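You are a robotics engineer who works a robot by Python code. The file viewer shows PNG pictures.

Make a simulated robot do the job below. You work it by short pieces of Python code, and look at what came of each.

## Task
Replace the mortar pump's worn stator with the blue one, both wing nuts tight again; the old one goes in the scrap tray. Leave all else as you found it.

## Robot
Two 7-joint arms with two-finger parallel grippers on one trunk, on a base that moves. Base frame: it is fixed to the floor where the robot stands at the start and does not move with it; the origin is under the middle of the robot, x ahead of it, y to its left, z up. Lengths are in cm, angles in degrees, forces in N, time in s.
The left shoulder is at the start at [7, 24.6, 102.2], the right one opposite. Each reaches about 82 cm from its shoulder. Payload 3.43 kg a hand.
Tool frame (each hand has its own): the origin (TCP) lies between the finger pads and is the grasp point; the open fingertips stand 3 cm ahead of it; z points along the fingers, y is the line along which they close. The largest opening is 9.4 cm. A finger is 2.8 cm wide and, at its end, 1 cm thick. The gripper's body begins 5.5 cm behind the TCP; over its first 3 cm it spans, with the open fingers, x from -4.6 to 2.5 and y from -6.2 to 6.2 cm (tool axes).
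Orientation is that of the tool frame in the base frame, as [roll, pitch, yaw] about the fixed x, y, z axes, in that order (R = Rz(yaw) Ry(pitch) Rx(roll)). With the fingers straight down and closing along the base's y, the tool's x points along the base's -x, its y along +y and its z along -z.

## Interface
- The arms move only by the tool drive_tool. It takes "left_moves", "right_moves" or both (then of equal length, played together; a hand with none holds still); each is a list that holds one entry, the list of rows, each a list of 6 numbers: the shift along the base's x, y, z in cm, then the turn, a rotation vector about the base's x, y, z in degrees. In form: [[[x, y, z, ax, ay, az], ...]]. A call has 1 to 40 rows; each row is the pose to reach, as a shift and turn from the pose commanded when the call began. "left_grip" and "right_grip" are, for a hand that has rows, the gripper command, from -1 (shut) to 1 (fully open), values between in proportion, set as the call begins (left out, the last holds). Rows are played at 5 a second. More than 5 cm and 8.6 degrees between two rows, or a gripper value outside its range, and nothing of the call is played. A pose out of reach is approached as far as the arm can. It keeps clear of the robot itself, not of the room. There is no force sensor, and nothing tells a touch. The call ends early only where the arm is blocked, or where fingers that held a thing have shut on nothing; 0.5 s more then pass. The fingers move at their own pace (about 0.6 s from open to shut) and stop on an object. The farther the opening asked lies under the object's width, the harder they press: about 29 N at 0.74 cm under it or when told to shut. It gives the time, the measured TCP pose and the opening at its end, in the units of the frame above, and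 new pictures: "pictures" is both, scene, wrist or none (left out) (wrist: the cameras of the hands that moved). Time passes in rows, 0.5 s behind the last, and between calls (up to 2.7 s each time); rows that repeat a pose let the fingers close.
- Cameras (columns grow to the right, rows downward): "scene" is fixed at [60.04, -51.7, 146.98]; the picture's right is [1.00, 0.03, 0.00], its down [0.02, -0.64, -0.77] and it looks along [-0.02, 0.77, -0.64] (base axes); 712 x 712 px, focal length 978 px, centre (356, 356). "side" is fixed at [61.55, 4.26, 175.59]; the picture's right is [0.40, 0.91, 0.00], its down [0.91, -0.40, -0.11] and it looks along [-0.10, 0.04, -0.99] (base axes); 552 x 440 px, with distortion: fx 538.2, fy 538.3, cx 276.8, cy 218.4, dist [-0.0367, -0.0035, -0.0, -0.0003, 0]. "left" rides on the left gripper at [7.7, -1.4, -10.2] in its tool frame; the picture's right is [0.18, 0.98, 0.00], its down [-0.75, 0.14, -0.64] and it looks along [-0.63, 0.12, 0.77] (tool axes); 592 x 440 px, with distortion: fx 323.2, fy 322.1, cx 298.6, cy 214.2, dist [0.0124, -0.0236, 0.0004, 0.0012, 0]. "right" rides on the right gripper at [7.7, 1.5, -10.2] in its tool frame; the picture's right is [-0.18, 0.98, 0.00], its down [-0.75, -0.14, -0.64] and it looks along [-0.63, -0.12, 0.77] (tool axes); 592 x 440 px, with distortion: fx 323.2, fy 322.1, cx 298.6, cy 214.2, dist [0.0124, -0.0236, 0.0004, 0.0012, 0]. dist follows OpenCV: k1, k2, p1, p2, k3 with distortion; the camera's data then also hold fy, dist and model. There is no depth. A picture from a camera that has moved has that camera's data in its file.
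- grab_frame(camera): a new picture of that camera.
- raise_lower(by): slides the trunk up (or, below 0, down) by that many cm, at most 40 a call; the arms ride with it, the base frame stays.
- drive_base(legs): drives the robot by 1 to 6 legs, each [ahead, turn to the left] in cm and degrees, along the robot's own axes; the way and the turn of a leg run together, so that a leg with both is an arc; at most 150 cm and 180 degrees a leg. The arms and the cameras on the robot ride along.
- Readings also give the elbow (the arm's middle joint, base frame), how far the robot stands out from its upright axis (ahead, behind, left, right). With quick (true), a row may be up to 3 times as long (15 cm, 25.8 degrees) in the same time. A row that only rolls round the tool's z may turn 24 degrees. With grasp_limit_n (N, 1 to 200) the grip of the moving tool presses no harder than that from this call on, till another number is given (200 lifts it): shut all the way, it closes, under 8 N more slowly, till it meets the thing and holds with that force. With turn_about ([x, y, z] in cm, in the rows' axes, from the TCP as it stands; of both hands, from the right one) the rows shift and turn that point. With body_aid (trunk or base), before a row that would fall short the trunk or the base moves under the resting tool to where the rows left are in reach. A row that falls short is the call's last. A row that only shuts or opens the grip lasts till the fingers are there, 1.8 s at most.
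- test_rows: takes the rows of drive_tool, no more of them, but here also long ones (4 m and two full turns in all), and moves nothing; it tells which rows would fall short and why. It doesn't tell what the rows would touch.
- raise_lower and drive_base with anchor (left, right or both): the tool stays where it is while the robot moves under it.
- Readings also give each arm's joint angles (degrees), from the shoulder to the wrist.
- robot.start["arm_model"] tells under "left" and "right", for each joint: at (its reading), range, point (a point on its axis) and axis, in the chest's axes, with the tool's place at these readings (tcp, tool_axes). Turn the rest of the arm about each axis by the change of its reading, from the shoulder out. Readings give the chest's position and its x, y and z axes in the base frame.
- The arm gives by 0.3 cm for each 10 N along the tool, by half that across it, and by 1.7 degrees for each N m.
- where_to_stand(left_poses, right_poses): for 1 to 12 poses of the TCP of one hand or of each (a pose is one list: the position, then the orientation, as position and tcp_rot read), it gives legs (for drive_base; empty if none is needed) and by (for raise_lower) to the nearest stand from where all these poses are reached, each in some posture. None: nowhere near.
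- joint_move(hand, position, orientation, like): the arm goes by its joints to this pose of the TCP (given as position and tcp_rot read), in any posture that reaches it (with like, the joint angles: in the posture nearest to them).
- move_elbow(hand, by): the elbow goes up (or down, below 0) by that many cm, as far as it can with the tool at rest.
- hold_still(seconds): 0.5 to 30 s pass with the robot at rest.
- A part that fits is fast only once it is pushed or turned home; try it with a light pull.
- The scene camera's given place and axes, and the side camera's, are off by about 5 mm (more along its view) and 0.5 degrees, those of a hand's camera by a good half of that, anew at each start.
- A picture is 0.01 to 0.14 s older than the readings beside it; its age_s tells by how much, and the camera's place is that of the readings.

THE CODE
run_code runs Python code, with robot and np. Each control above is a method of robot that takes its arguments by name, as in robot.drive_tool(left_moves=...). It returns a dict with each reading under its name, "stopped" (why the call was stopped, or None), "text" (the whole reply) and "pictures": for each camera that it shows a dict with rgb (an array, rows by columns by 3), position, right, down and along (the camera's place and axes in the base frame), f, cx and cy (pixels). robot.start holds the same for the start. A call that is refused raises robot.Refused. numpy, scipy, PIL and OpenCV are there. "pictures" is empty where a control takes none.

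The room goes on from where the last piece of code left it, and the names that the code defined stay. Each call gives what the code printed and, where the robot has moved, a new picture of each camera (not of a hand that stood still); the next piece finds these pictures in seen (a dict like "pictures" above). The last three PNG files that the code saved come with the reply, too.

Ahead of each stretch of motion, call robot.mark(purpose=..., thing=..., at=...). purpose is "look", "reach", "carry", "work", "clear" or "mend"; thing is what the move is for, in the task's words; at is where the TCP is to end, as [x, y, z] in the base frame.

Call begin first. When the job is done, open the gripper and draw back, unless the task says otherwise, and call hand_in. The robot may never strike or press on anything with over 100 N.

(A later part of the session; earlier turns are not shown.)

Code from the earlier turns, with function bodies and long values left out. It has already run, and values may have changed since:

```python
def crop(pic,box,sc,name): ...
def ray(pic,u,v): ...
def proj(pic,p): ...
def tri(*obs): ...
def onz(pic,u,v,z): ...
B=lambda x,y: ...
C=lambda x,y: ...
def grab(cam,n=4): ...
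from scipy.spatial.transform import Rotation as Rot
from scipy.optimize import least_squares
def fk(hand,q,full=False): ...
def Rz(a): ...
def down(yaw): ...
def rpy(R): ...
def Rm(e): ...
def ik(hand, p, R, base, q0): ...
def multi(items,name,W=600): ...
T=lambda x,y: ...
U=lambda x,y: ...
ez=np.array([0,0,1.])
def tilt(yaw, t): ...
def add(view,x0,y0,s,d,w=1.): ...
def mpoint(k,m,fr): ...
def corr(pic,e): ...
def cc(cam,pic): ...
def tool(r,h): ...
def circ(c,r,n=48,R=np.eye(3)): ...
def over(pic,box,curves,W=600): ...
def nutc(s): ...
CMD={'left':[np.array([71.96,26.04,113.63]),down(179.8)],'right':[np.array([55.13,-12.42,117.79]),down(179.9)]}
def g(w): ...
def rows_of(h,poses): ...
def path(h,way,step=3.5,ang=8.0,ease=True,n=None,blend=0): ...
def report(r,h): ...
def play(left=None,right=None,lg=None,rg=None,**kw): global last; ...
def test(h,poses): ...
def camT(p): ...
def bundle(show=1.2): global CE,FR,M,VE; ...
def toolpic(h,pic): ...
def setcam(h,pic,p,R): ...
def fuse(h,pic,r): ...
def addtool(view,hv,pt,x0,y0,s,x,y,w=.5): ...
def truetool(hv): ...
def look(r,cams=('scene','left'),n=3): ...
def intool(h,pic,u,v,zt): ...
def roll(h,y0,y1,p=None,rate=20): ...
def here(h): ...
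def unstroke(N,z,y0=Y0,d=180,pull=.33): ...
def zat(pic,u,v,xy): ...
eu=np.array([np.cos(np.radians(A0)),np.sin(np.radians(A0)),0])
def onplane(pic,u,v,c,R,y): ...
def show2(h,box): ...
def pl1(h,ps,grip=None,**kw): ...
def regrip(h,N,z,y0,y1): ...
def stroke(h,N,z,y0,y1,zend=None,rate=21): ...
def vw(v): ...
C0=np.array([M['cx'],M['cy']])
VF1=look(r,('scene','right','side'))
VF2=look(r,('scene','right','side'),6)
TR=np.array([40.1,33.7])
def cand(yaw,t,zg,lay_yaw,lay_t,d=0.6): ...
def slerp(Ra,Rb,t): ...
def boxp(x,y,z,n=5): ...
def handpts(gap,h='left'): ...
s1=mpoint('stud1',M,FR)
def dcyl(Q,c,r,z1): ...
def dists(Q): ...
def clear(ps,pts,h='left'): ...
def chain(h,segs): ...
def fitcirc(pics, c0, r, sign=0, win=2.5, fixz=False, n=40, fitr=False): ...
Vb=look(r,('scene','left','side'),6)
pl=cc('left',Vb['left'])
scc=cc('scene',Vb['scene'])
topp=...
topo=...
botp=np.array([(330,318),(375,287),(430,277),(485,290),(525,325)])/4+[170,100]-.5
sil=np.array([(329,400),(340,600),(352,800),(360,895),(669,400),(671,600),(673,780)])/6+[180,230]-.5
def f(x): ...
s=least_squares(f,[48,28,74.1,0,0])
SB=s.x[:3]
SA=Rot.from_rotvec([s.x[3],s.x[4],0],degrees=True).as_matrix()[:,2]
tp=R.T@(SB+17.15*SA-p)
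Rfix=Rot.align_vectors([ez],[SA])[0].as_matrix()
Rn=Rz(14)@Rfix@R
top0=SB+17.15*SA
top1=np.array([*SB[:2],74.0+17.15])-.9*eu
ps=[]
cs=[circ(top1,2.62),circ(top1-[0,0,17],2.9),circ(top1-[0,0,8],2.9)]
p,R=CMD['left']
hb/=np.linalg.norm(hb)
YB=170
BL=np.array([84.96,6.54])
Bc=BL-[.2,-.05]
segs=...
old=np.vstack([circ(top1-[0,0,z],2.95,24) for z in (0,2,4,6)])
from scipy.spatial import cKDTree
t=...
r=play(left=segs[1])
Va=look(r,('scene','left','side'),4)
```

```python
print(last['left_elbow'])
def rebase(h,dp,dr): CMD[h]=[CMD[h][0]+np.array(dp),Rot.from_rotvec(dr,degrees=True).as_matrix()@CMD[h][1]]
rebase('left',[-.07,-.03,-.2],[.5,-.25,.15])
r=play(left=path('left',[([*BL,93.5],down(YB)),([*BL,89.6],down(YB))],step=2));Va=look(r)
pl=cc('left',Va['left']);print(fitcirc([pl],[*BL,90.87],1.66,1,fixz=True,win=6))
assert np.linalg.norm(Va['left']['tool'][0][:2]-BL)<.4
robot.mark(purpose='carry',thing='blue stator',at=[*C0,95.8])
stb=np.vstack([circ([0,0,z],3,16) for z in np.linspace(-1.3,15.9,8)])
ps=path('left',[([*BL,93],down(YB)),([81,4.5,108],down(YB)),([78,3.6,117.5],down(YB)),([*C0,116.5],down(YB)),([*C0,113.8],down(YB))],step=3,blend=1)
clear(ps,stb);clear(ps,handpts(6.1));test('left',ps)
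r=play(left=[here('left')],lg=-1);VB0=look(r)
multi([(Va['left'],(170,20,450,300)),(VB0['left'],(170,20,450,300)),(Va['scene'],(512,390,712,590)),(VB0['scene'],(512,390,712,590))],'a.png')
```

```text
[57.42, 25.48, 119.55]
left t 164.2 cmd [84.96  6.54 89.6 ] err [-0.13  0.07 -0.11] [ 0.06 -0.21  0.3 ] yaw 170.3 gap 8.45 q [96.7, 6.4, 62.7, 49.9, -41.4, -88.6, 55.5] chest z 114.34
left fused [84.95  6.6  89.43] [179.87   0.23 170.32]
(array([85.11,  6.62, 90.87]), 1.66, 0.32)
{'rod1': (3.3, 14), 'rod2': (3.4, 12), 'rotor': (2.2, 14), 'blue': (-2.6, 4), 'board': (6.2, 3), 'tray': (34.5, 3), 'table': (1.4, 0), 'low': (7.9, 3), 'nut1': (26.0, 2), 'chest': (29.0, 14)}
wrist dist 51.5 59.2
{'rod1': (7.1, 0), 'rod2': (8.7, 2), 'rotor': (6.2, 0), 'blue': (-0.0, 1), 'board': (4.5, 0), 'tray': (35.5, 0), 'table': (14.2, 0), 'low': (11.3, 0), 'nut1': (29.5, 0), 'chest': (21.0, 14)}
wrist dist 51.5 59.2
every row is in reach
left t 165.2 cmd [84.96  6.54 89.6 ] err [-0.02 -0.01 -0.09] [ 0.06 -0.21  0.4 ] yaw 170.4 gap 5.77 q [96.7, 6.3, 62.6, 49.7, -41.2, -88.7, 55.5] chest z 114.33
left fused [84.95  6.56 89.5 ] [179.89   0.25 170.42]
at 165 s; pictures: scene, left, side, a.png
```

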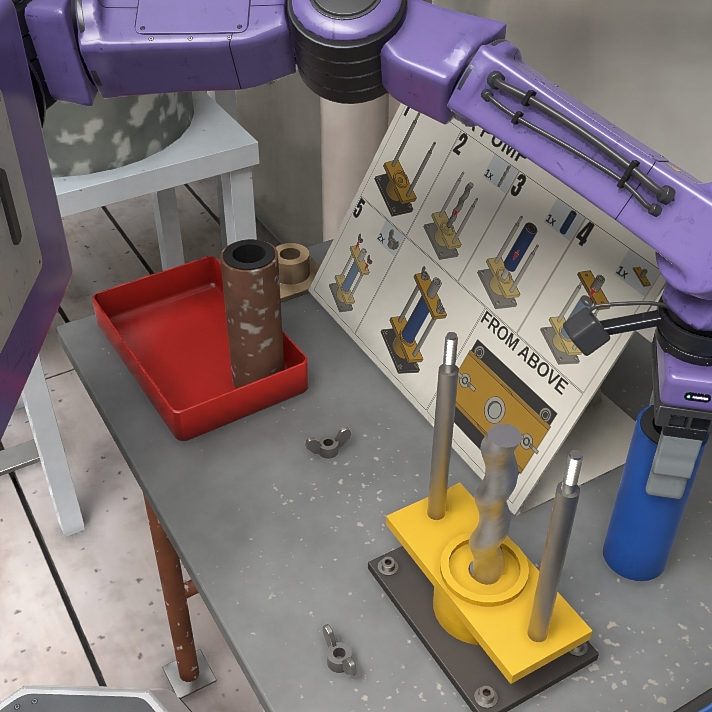

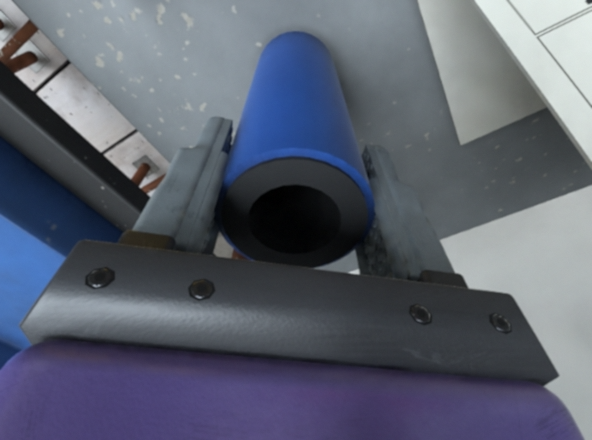

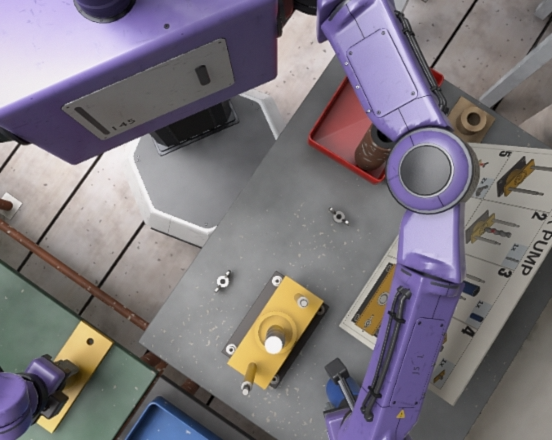

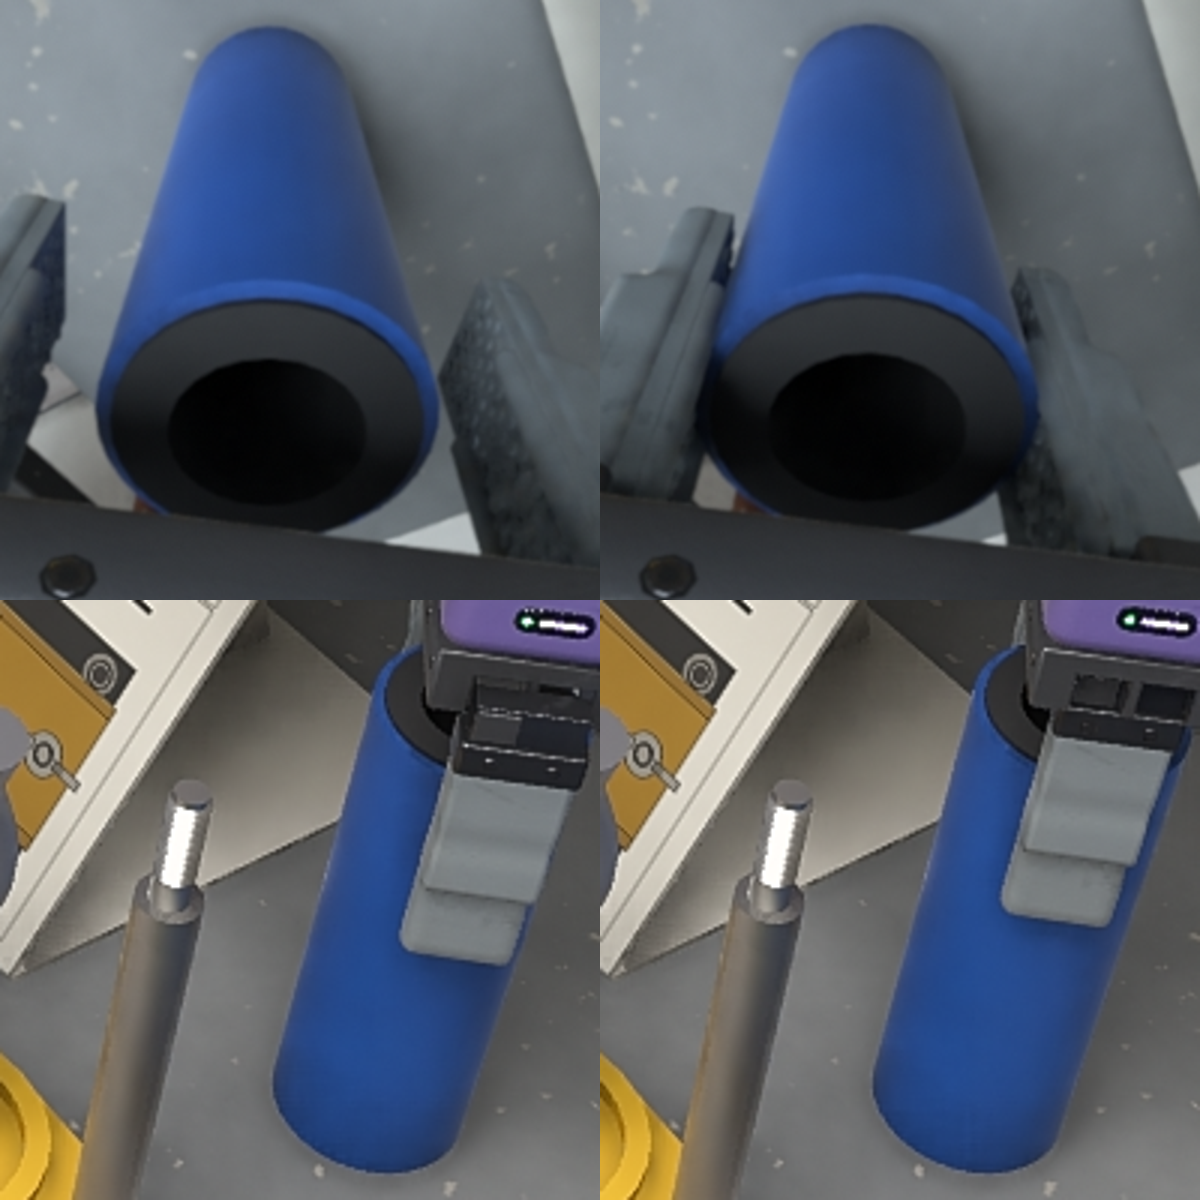

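```python
print('rotor',fitcirc([cc('scene',VB0['scene']),cc('side',grab('side'))],[70.01,-.34,96.19],1.28,0,fitr=True,win=2))
r=play(left=ps);VB1=look(r,('scene','left','side'),5)
p,R=VB1['left']['tool']
cs=[circ(p+R@[0,0,15.6],2.9),circ(p+R@[0,0,-1.3],1.66),circ([70.01,-.34,96.19],1.28)]
multi([over(cc('left',VB1['left']),(170,0,450,280),cs),over(cc('left',VB1['left']),(255,0,345,90),cs),over(cc('scene',VB1['scene']),(390,180,680,470),cs),over(cc('scene',VB1['scene']),(450,370,560,480),cs)],'a.png')
```

```text
rotor (array([70.  , -0.35, 96.2 ]), 1.26, 0.12)
left t 168.8 cmd [ 6.993e+01 -3.000e-02  1.138e+02] err [0.03 0.14 0.02] [0.21 0.06 0.4 ] yaw 170.4 gap 5.77 q [128.9, 13.5, 71.4, 81.6, -17.3, -108.1, 86.6] chest z 114.31
left fused [6.9930e+01 5.0000e-02 1.1382e+02] [ 1.7983e+02 -5.0000e-02  1.7041e+02]
at 169 s; pictures: scene, left, side, a.png
```

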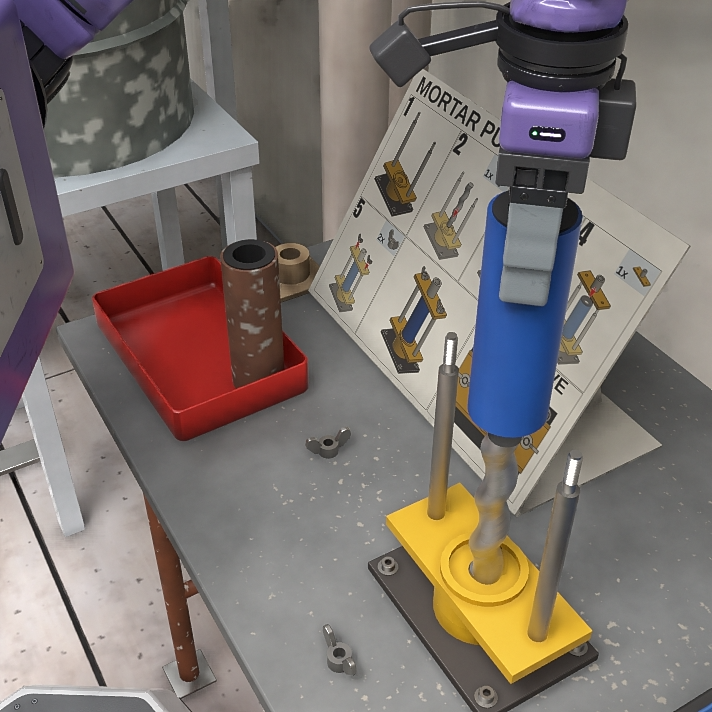

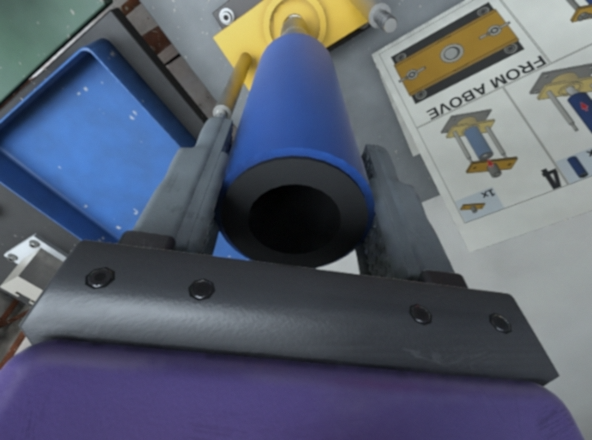

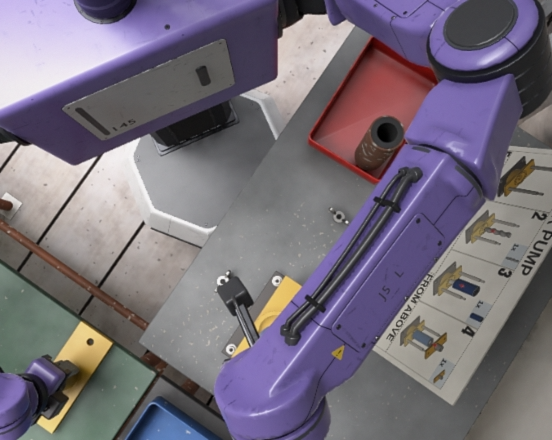

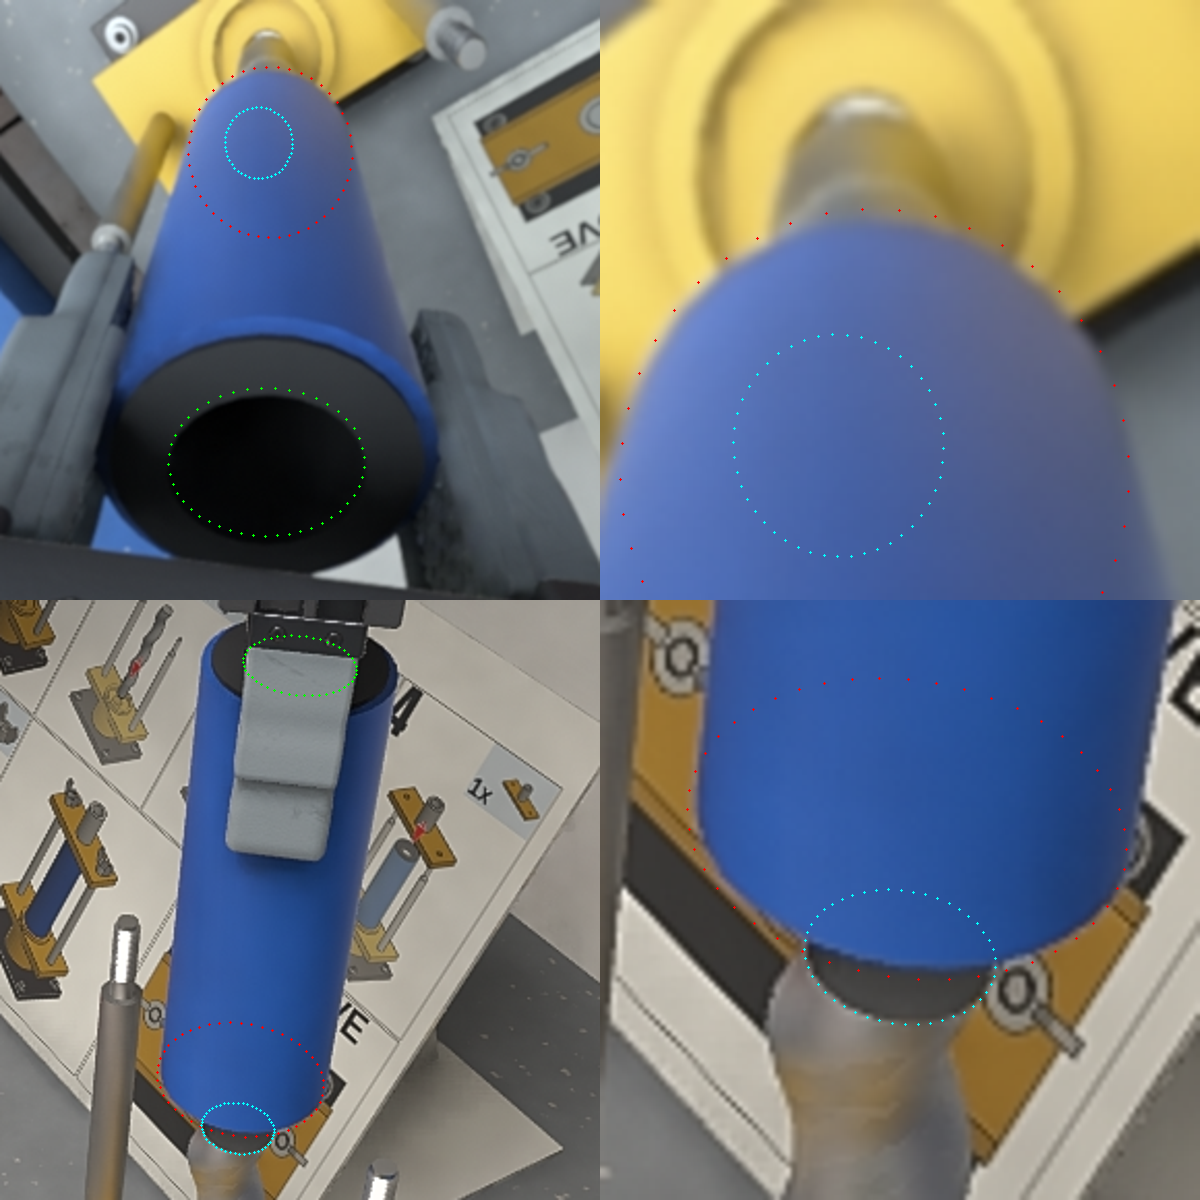

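```python
from scipy.ndimage import map_coordinates
def fitblue(pics,b0,t0,hs):
    b=np.array(b0,float);t=np.array(t0,float);E=[]
    for pic,hh in zip(pics,hs):
        im=pic['rgb'].astype(float)
        for h in hh:
            c=b+(t-b)*h;d=c-pic['position'];a=(t-b)/np.linalg.norm(t-b);dp=d-a*(d@a);D=np.linalg.norm(dp);dp/=D;n=np.cross(dp,a)
            for sg in(1,-1):
                rad=2.85;w=sg*n*np.sqrt(1-(rad/D)**2)-dp*rad/D
                q0=proj(pic,c+rad*w);tt=proj(pic,c+rad*w+a*.1)-q0;nn=np.array([tt[1],-tt[0]])/np.linalg.norm(tt)
                s=np.arange(-4,4.01,.1);q=q0+s[:,None]*nn
                I=np.stack([map_coordinates(im[...,k],[q[:,1],q[:,0]],order=3,mode='nearest') for k in range(3)],-1)
                gd=np.linalg.norm(np.gradient(I,axis=0),axis=1);j=gd.argmax()
                if 0<j<len(s)-1: E.append((ray(pic,*q[j]),pic['f']/np.linalg.norm(d)))
    def f(x):
        bb=np.array([x[0],x[1],b[2]]);a=np.array([x[2],x[3],t[2]])-bb;out=[]
        for (o,d),w in E:
            n=np.cross(d,a);n/=np.linalg.norm(n);out.append((abs((bb-o)@n)-x[4])*w)
        return out
    s=least_squares(f,[b[0],b[1],t[0],t[1],2.85],loss='cauchy',f_scale=.4);return s.x.round(2),round(float(np.median(np.abs(s.fun))),2)
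print(fitblue([cc('scene',VB1['scene']),cc('left',VB1['left'])],p+R@[0,0,15.7],p+R@[0,0,-1.3],[np.linspace(.05,.9,10),np.linspace(.03,.55,8)]))
pl=cc('left',VB1['left']);print('seat by hand cam',fitcirc([pl],[*C0,80.35],3.05,0,fixz=True,fitr=True,win=2),onz(pl,170+470*280/600-.5,52*280/600-.5,100.31),s1)
print('seat by fixed cams',fitcirc([cc('scene',VB1['scene'])],[*C0,80.35],3.05,0,fixz=True,fitr=True,win=2))
```

```text
(array([7.002e+01, 1.000e-01, 6.994e+01, 1.000e-02, 2.910e+00]), 0.26)
seat by hand cam (array([69.95, -0.09, 80.35]), 3.02, 0.11) [ 66.08   5.98 100.31] [ 66.12615165   6.08462429 100.30672926]
seat by fixed cams (array([6.995e+01, 3.000e-02, 8.035e+01]), 3.0, 0.12)
at 169 s; pictures: none, as the robot has not moved
```

```python
RB=Rot.from_rotvec([-.3,.25,0],degrees=True).as_matrix()@down(YB)
E0=np.array([69.95,-.22])
r=play(left=[([*E0,z],RB) for z in (113.4,112.8,112.2,111.7,111.2,110.6,110)]);VB2=look(r)
p,R=VB2['left']['tool']
print(fitblue([cc('scene',VB2['scene']),cc('left',VB2['left'])],p+R@[0,0,15.7],p+R@[0,0,-1.3],[np.linspace(.05,.9,10),np.linspace(.03,.55,8)]))
multi([(VB1['left'],(170,0,450,280)),(VB2['left'],(170,0,450,280)),(VB2['scene'],(380,330,660,610))],'a.png')
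```

```text
left t 170.7 cmd [ 69.95  -0.22 110.  ] err [ 0.09  0.06 -0.01] [ 0.1  -0.21  0.4 ] yaw 170.4 gap 5.77 q [126.3, 13.9, 69.6, 84.9, -22.3, -101.7, 85.0] chest z 114.31
left fused [ 70.02  -0.11 109.97] [-1.7983e+02 -1.0000e-02  1.7047e+02]
(array([70.06, -0.16, 69.98, -0.13,  2.89]), 0.22)
at 171 s; pictures: scene, left, side, a.png
```

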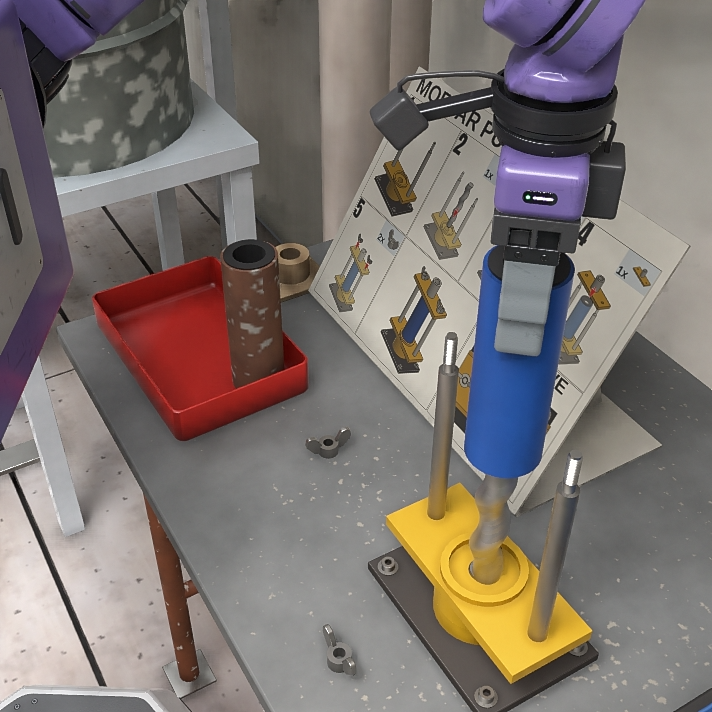

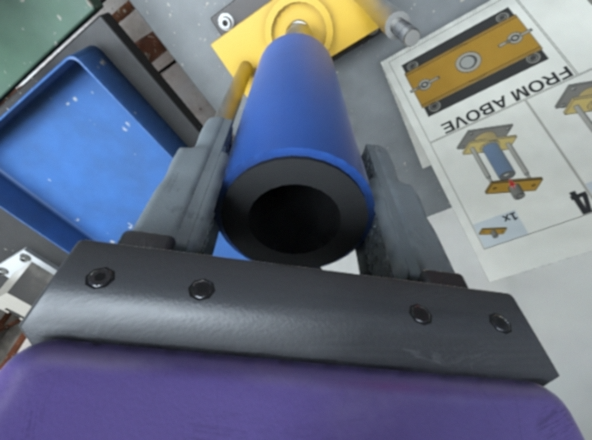

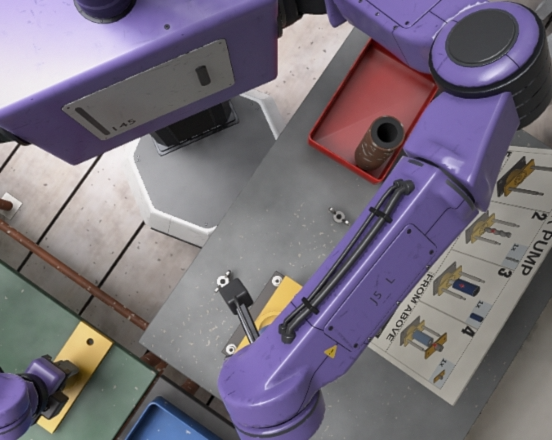

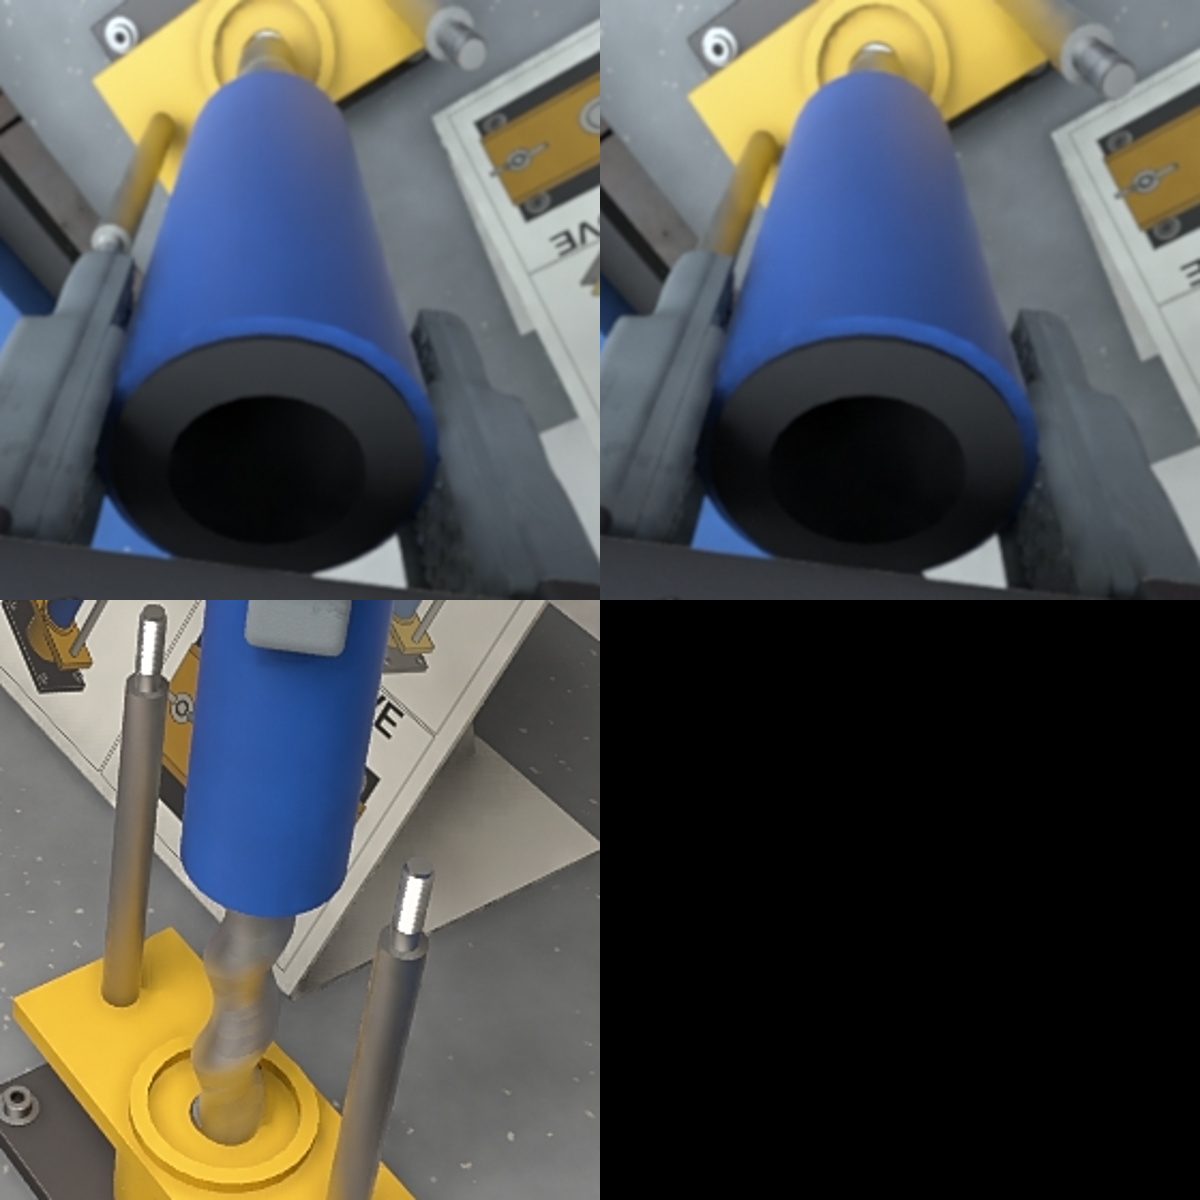

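```python
E1=np.array([69.86,-.11])
r=play(left=[([*E1,z],RB) for z in (109.2,108,106.5,105,103.5,102,100.5,99.2,98.1,97.3,96.8)]);VB3=look(r)
p,R=VB3['left']['tool']
print(fitblue([cc('scene',VB3['scene']),cc('left',VB3['left'])],p+R@[0,0,15.7],p+R@[0,0,-1.3],[np.linspace(.05,.9,10),np.linspace(.03,.55,8)]))
multi([(VB2['left'],(170,0,450,280)),(VB3['left'],(170,0,450,280)),(VB3['scene'],(425,510,545,630)),(VF2['scene'],(425,510,545,630))],'a.png')
```

```text
left t 173.3 cmd [69.86 -0.11 96.8 ] err [-0.06 -0.01  0.06] [ 0.1  -0.21  0.4 ] yaw 170.4 gap 5.77 q [115.0, 14.1, 64.0, 91.9, -40.7, -84.5, 83.2] chest z 114.39
left fused [69.82 -0.11 96.82] [-1.7978e+02  3.0000e-02  1.7038e+02]
(array([69.84, -0.16, 69.81, -0.09,  2.89]), 0.13)
at 173 s; pictures: scene, left, side, a.png
```

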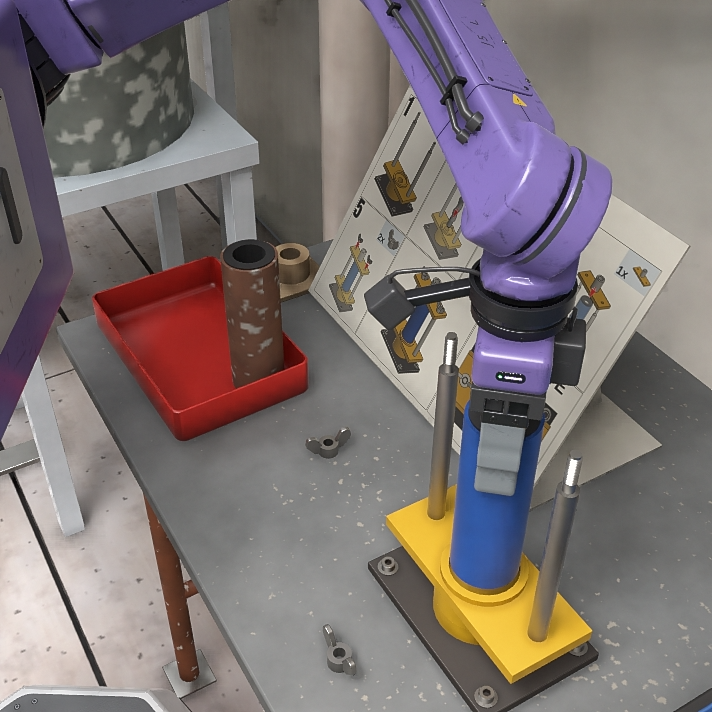

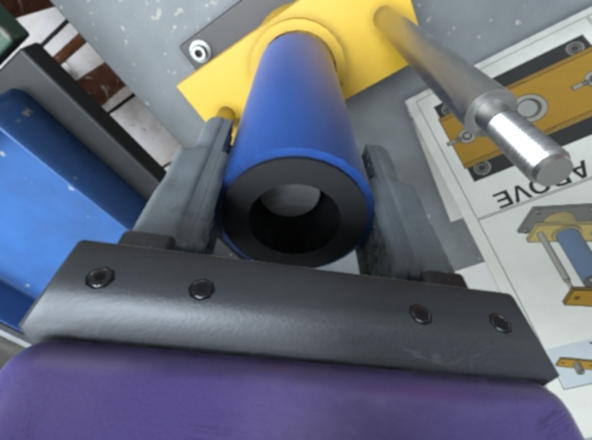

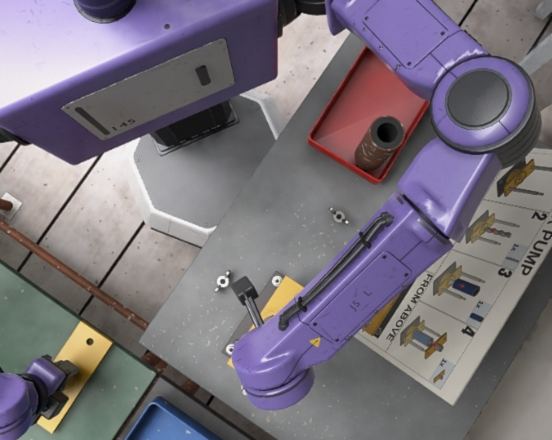

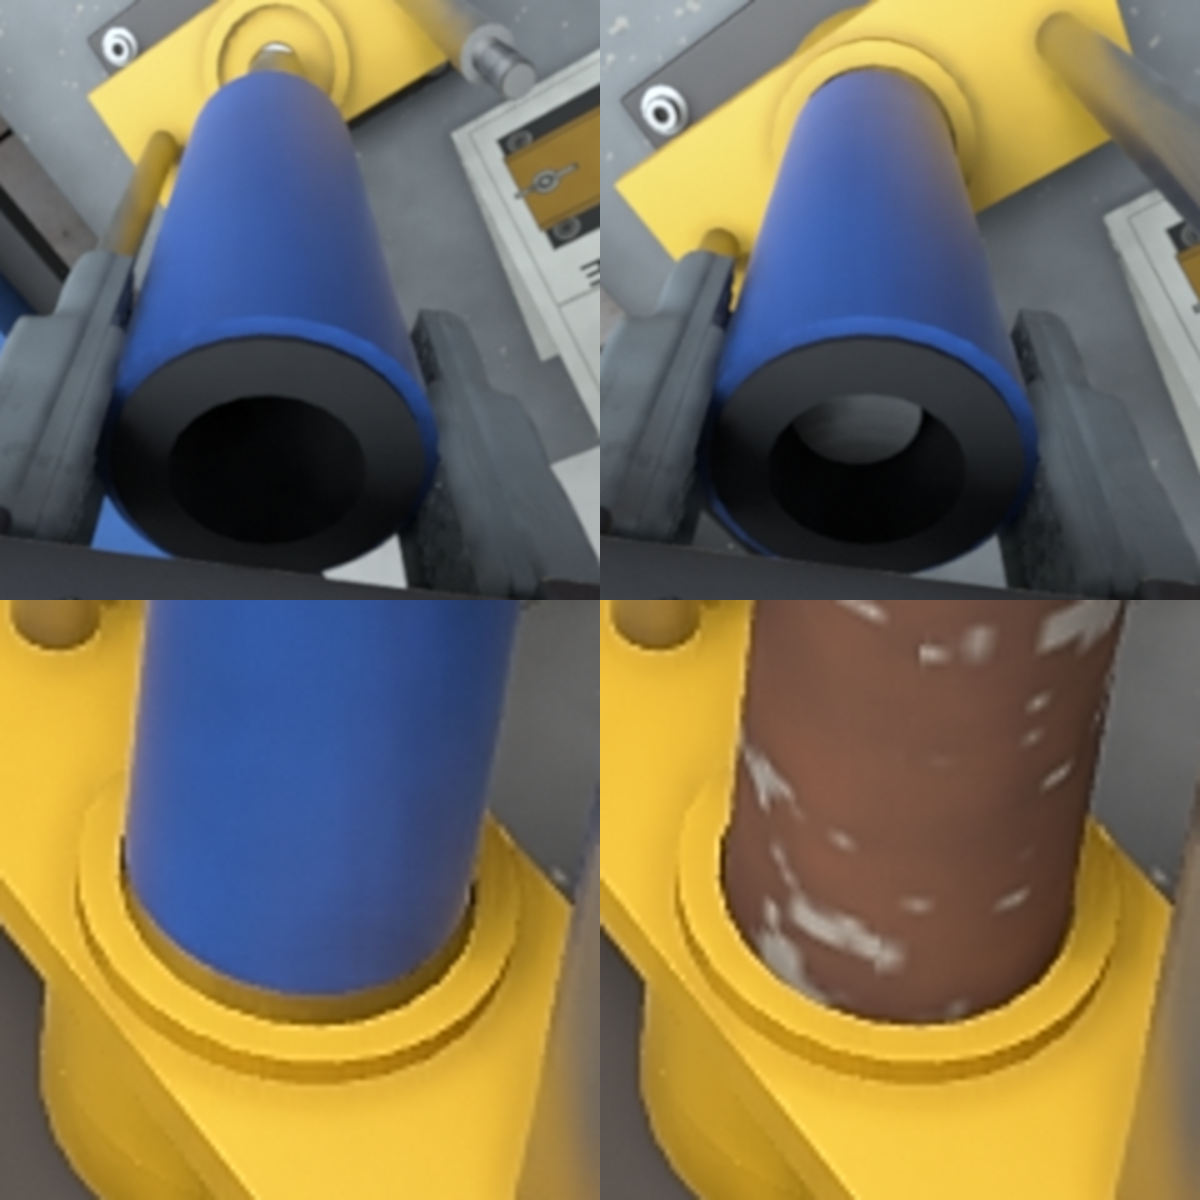

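```python
E1=np.array([69.96,-.02])
robot.mark(purpose='work',thing='blue stator',at=[*C0,95.65])
r=play(left=[([*E1,z],RB) for z in (96.6,96.2,95.8,95.4,95.0)]);VB4=look(r)
p,R=VB4['left']['tool']
print(fitblue([cc('scene',VB4['scene']),cc('left',VB4['left'])],p+R@[0,0,15.7],p+R@[0,0,-1.3],[np.linspace(.1,.9,10),np.linspace(.06,.55,8)]))
multi([(VB3['left'],(170,0,450,280)),(VB4['left'],(170,0,450,280)),(VB4['scene'],(400,385,630,615)),(VF2['scene'],(400,385,630,615))],'a.png')
```

```text
left t 174.7 cmd [ 6.996e+01 -2.000e-02  9.500e+01] err [-0.12  0.09  1.2 ] [-0.21 -0.87  0.5 ] yaw 170.5 gap 5.8 q [113.3, 14.6, 64.6, 92.0, -43.0, -84.0, 83.5] chest z 114.38
left fused [ 6.985e+01 -1.000e-02  9.611e+01] [-179.61    0.73  170.47]
(array([ 7.005e+01, -1.400e-01,  6.981e+01,  1.000e-02,  2.890e+00]), 0.1)
at 175 s; pictures: scene, left, side, a.png
```

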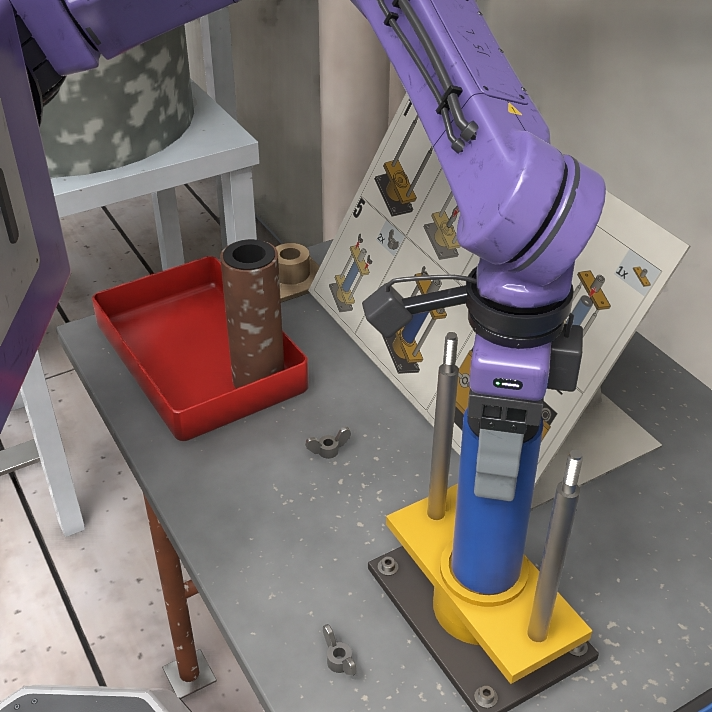

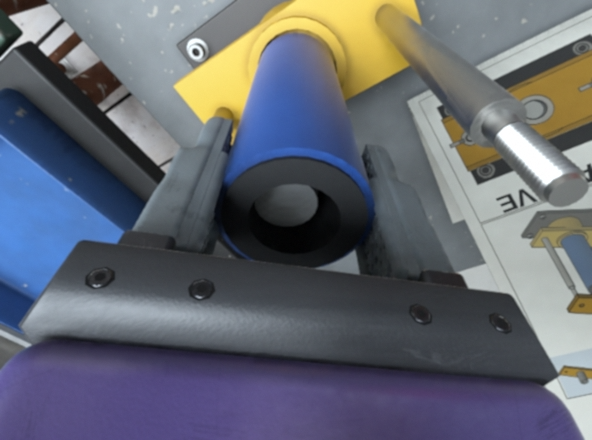

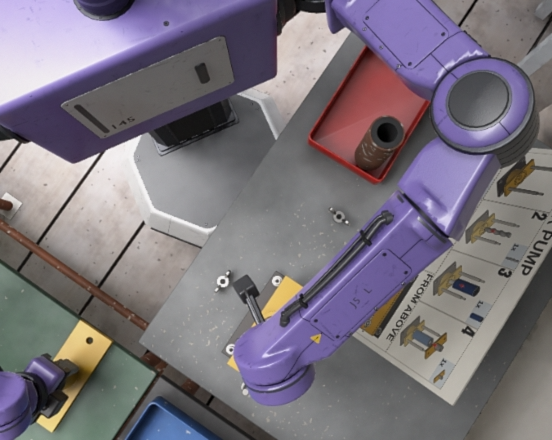

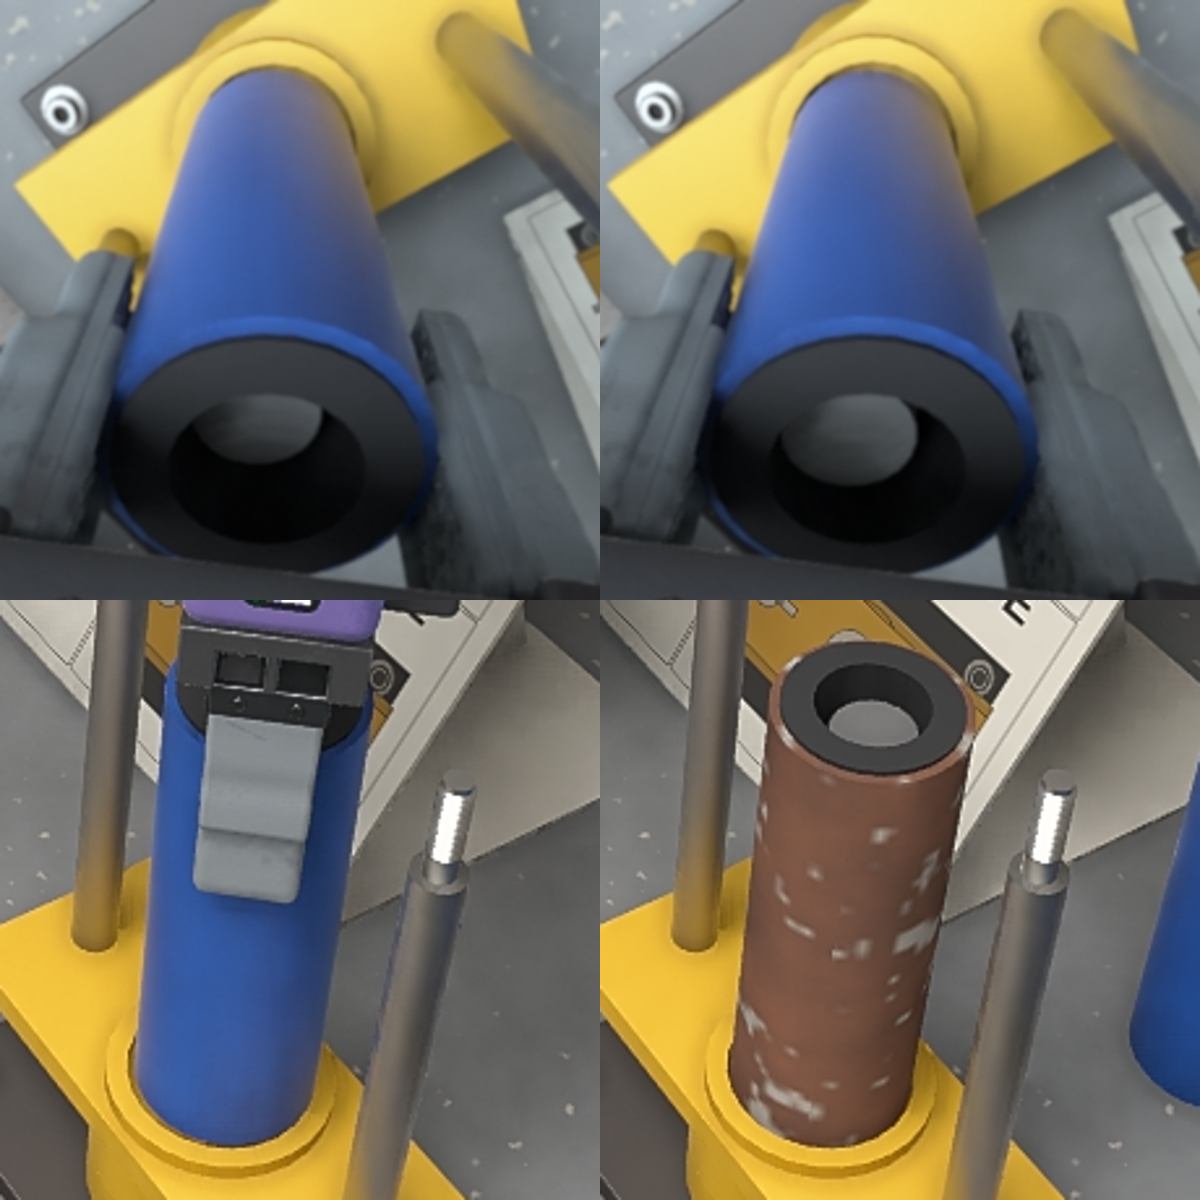

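```python
print('old seated',fitblue([cc('scene',VF2['scene']),cc('right',VF1['right'])],[*C0,80],[*C0,97],[np.linspace(.1,.9,10),np.linspace(.1,.7,8)]))
E1=np.array([69.87,.04])
r=play(left=[([*E1+[.06,-.04],95.8],RB),([*E1,96.35],RB)]);VB5=look(r,n=5)
p,R=VB5['left']['tool'];pl=cc('left',VB5['left'])
print(fitblue([cc('scene',VB5['scene']),pl],p+R@[0,0,15.7],p+R@[0,0,-1.3],[np.linspace(.1,.9,10),np.linspace(.06,.55,8)]))
multi([(VB4['left'],(240,5,360,105)),(VB5['left'],(240,5,360,105)),(VB4['scene'],(425,510,545,630)),(VB5['scene'],(425,510,545,630))],'a.png')
```

```text
old seated (array([ 6.994e+01, -2.000e-02,  6.996e+01,  2.000e-02,  2.900e+00]), 0.11)
left t 175.7 cmd [6.987e+01 4.000e-02 9.635e+01] err [0.04 0.01 0.  ] [ 0.02 -0.1   0.4 ] yaw 170.4 gap 5.8 q [114.1, 14.5, 64.4, 92.0, -41.5, -84.6, 83.4] chest z 114.25
left fused [6.993e+01 6.000e-02 9.632e+01] [-179.71    0.    170.42]
(array([ 6.992e+01, -3.000e-02,  6.990e+01,  1.200e-01,  2.880e+00]), 0.18)
at 176 s; pictures: scene, side, a.png
```

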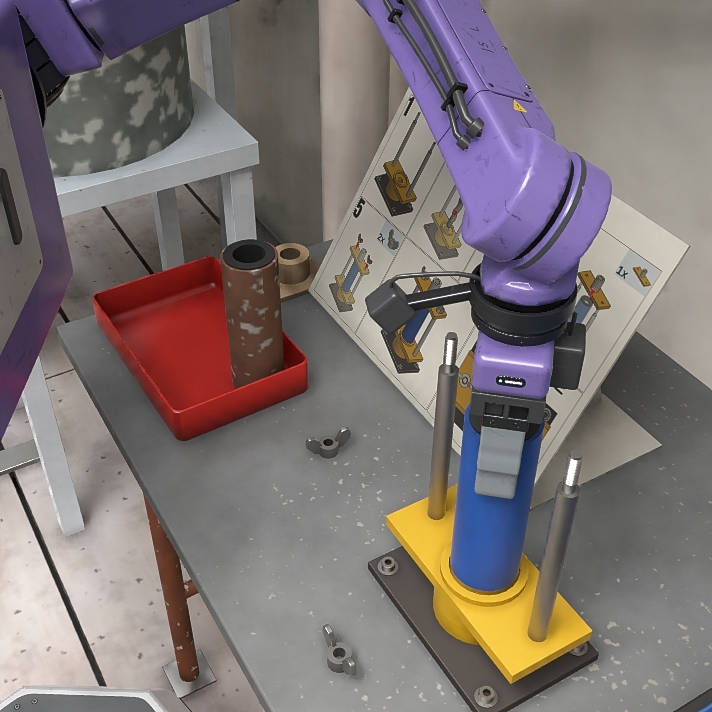

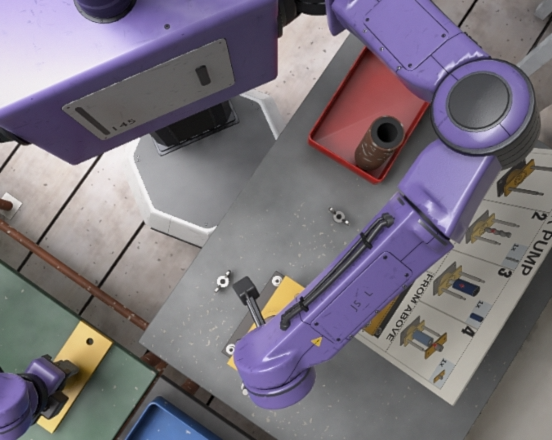

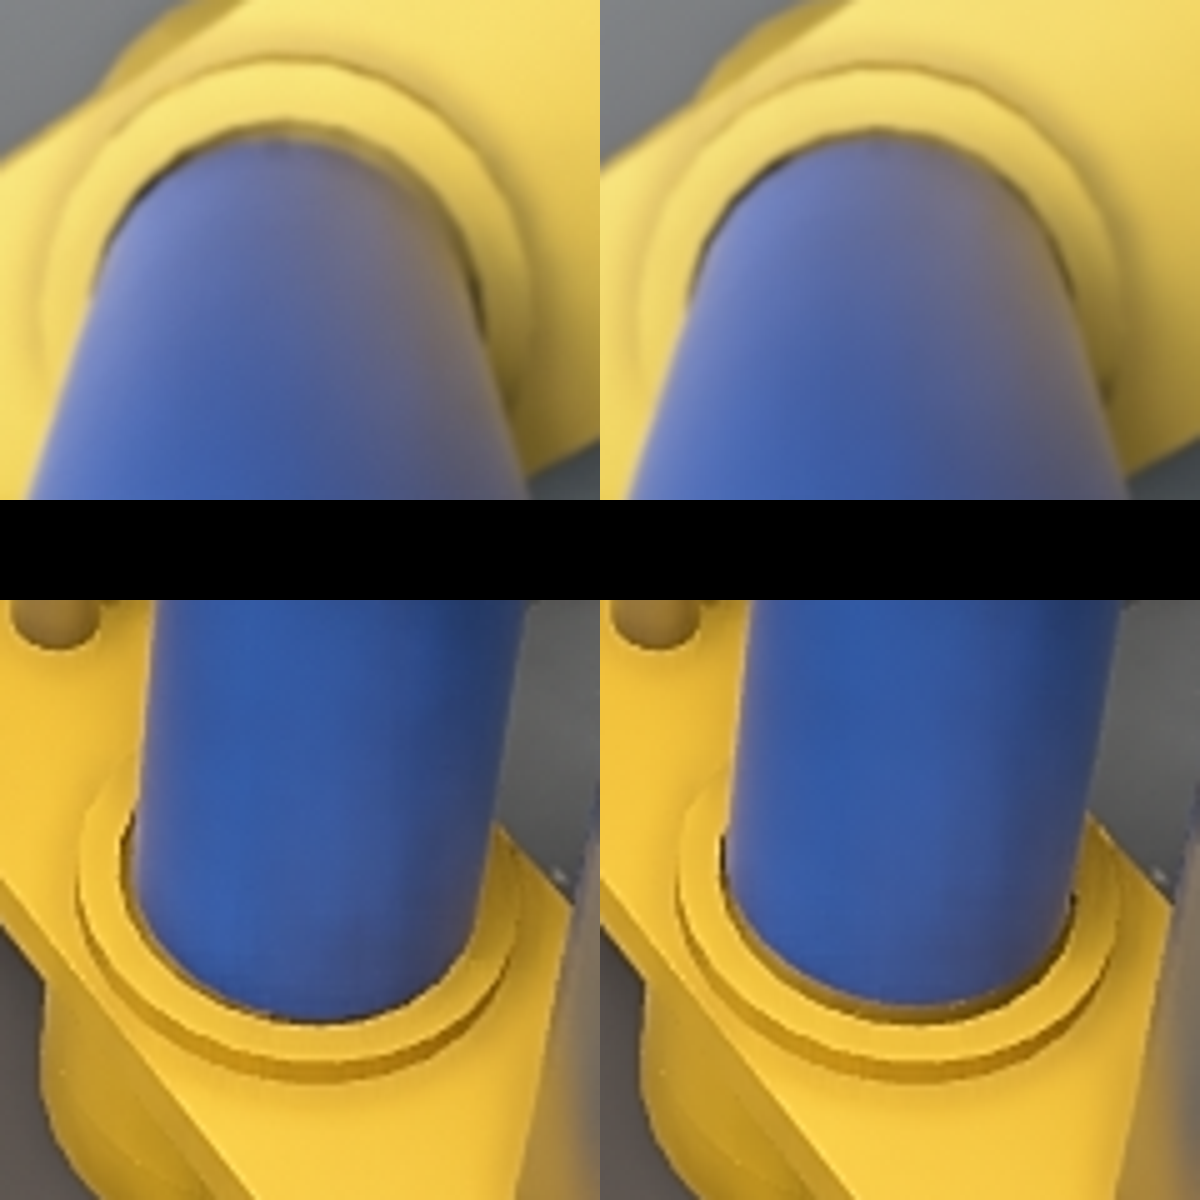

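```python
r=play(left=[([*E1,z],RB) for z in (96.1,95.85,95.6)]);VB6=look(r)
if VB6['left']['tool'][0][2]<95.9:
    r=play(left=[([*E1-[0,.04],z],RB) for z in (95.3,95.0)]);VB6=look(r)
p,R=VB6['left']['tool'];pl=cc('left',VB6['left'])
print(fitblue([cc('scene',VB6['scene']),pl],p+R@[0,0,15.7],p+R@[0,0,-1.3],[np.linspace(.1,.9,10),np.linspace(.06,.55,8)]))
multi([(VB4['left'],(170,0,450,280)),(VB6['left'],(170,0,450,280)),(VB6['scene'],(400,385,630,615)),(VF2['scene'],(400,385,630,615))],'a.png')
```

```text
left t 176.6 cmd [6.987e+01 4.000e-02 9.560e+01] err [0.04 0.03 0.13] [ 0.02 -0.1   0.4 ] yaw 170.4 gap 5.76 q [113.6, 14.4, 63.8, 92.1, -42.4, -83.6, 83.1] chest z 114.27
left fused [69.91  0.12 95.67] [-1.7976e+02 -4.0000e-02  1.7037e+02]
left t 177.2 cmd [69.87  0.   95.  ] err [ 0.01 -0.08  0.51] [ 0.12 -0.12  0.4 ] yaw 170.4 gap 5.76 q [113.5, 14.0, 63.6, 91.7, -42.4, -83.5, 83.0] chest z 114.3
left fused [69.89  0.   95.56] [-1.7980e+02  2.0000e-02  1.7039e+02]
(array([ 6.994e+01, -6.000e-02,  6.991e+01,  4.000e-02,  2.900e+00]), 0.11)
at 177 s; pictures: scene, left, side, a.png
```

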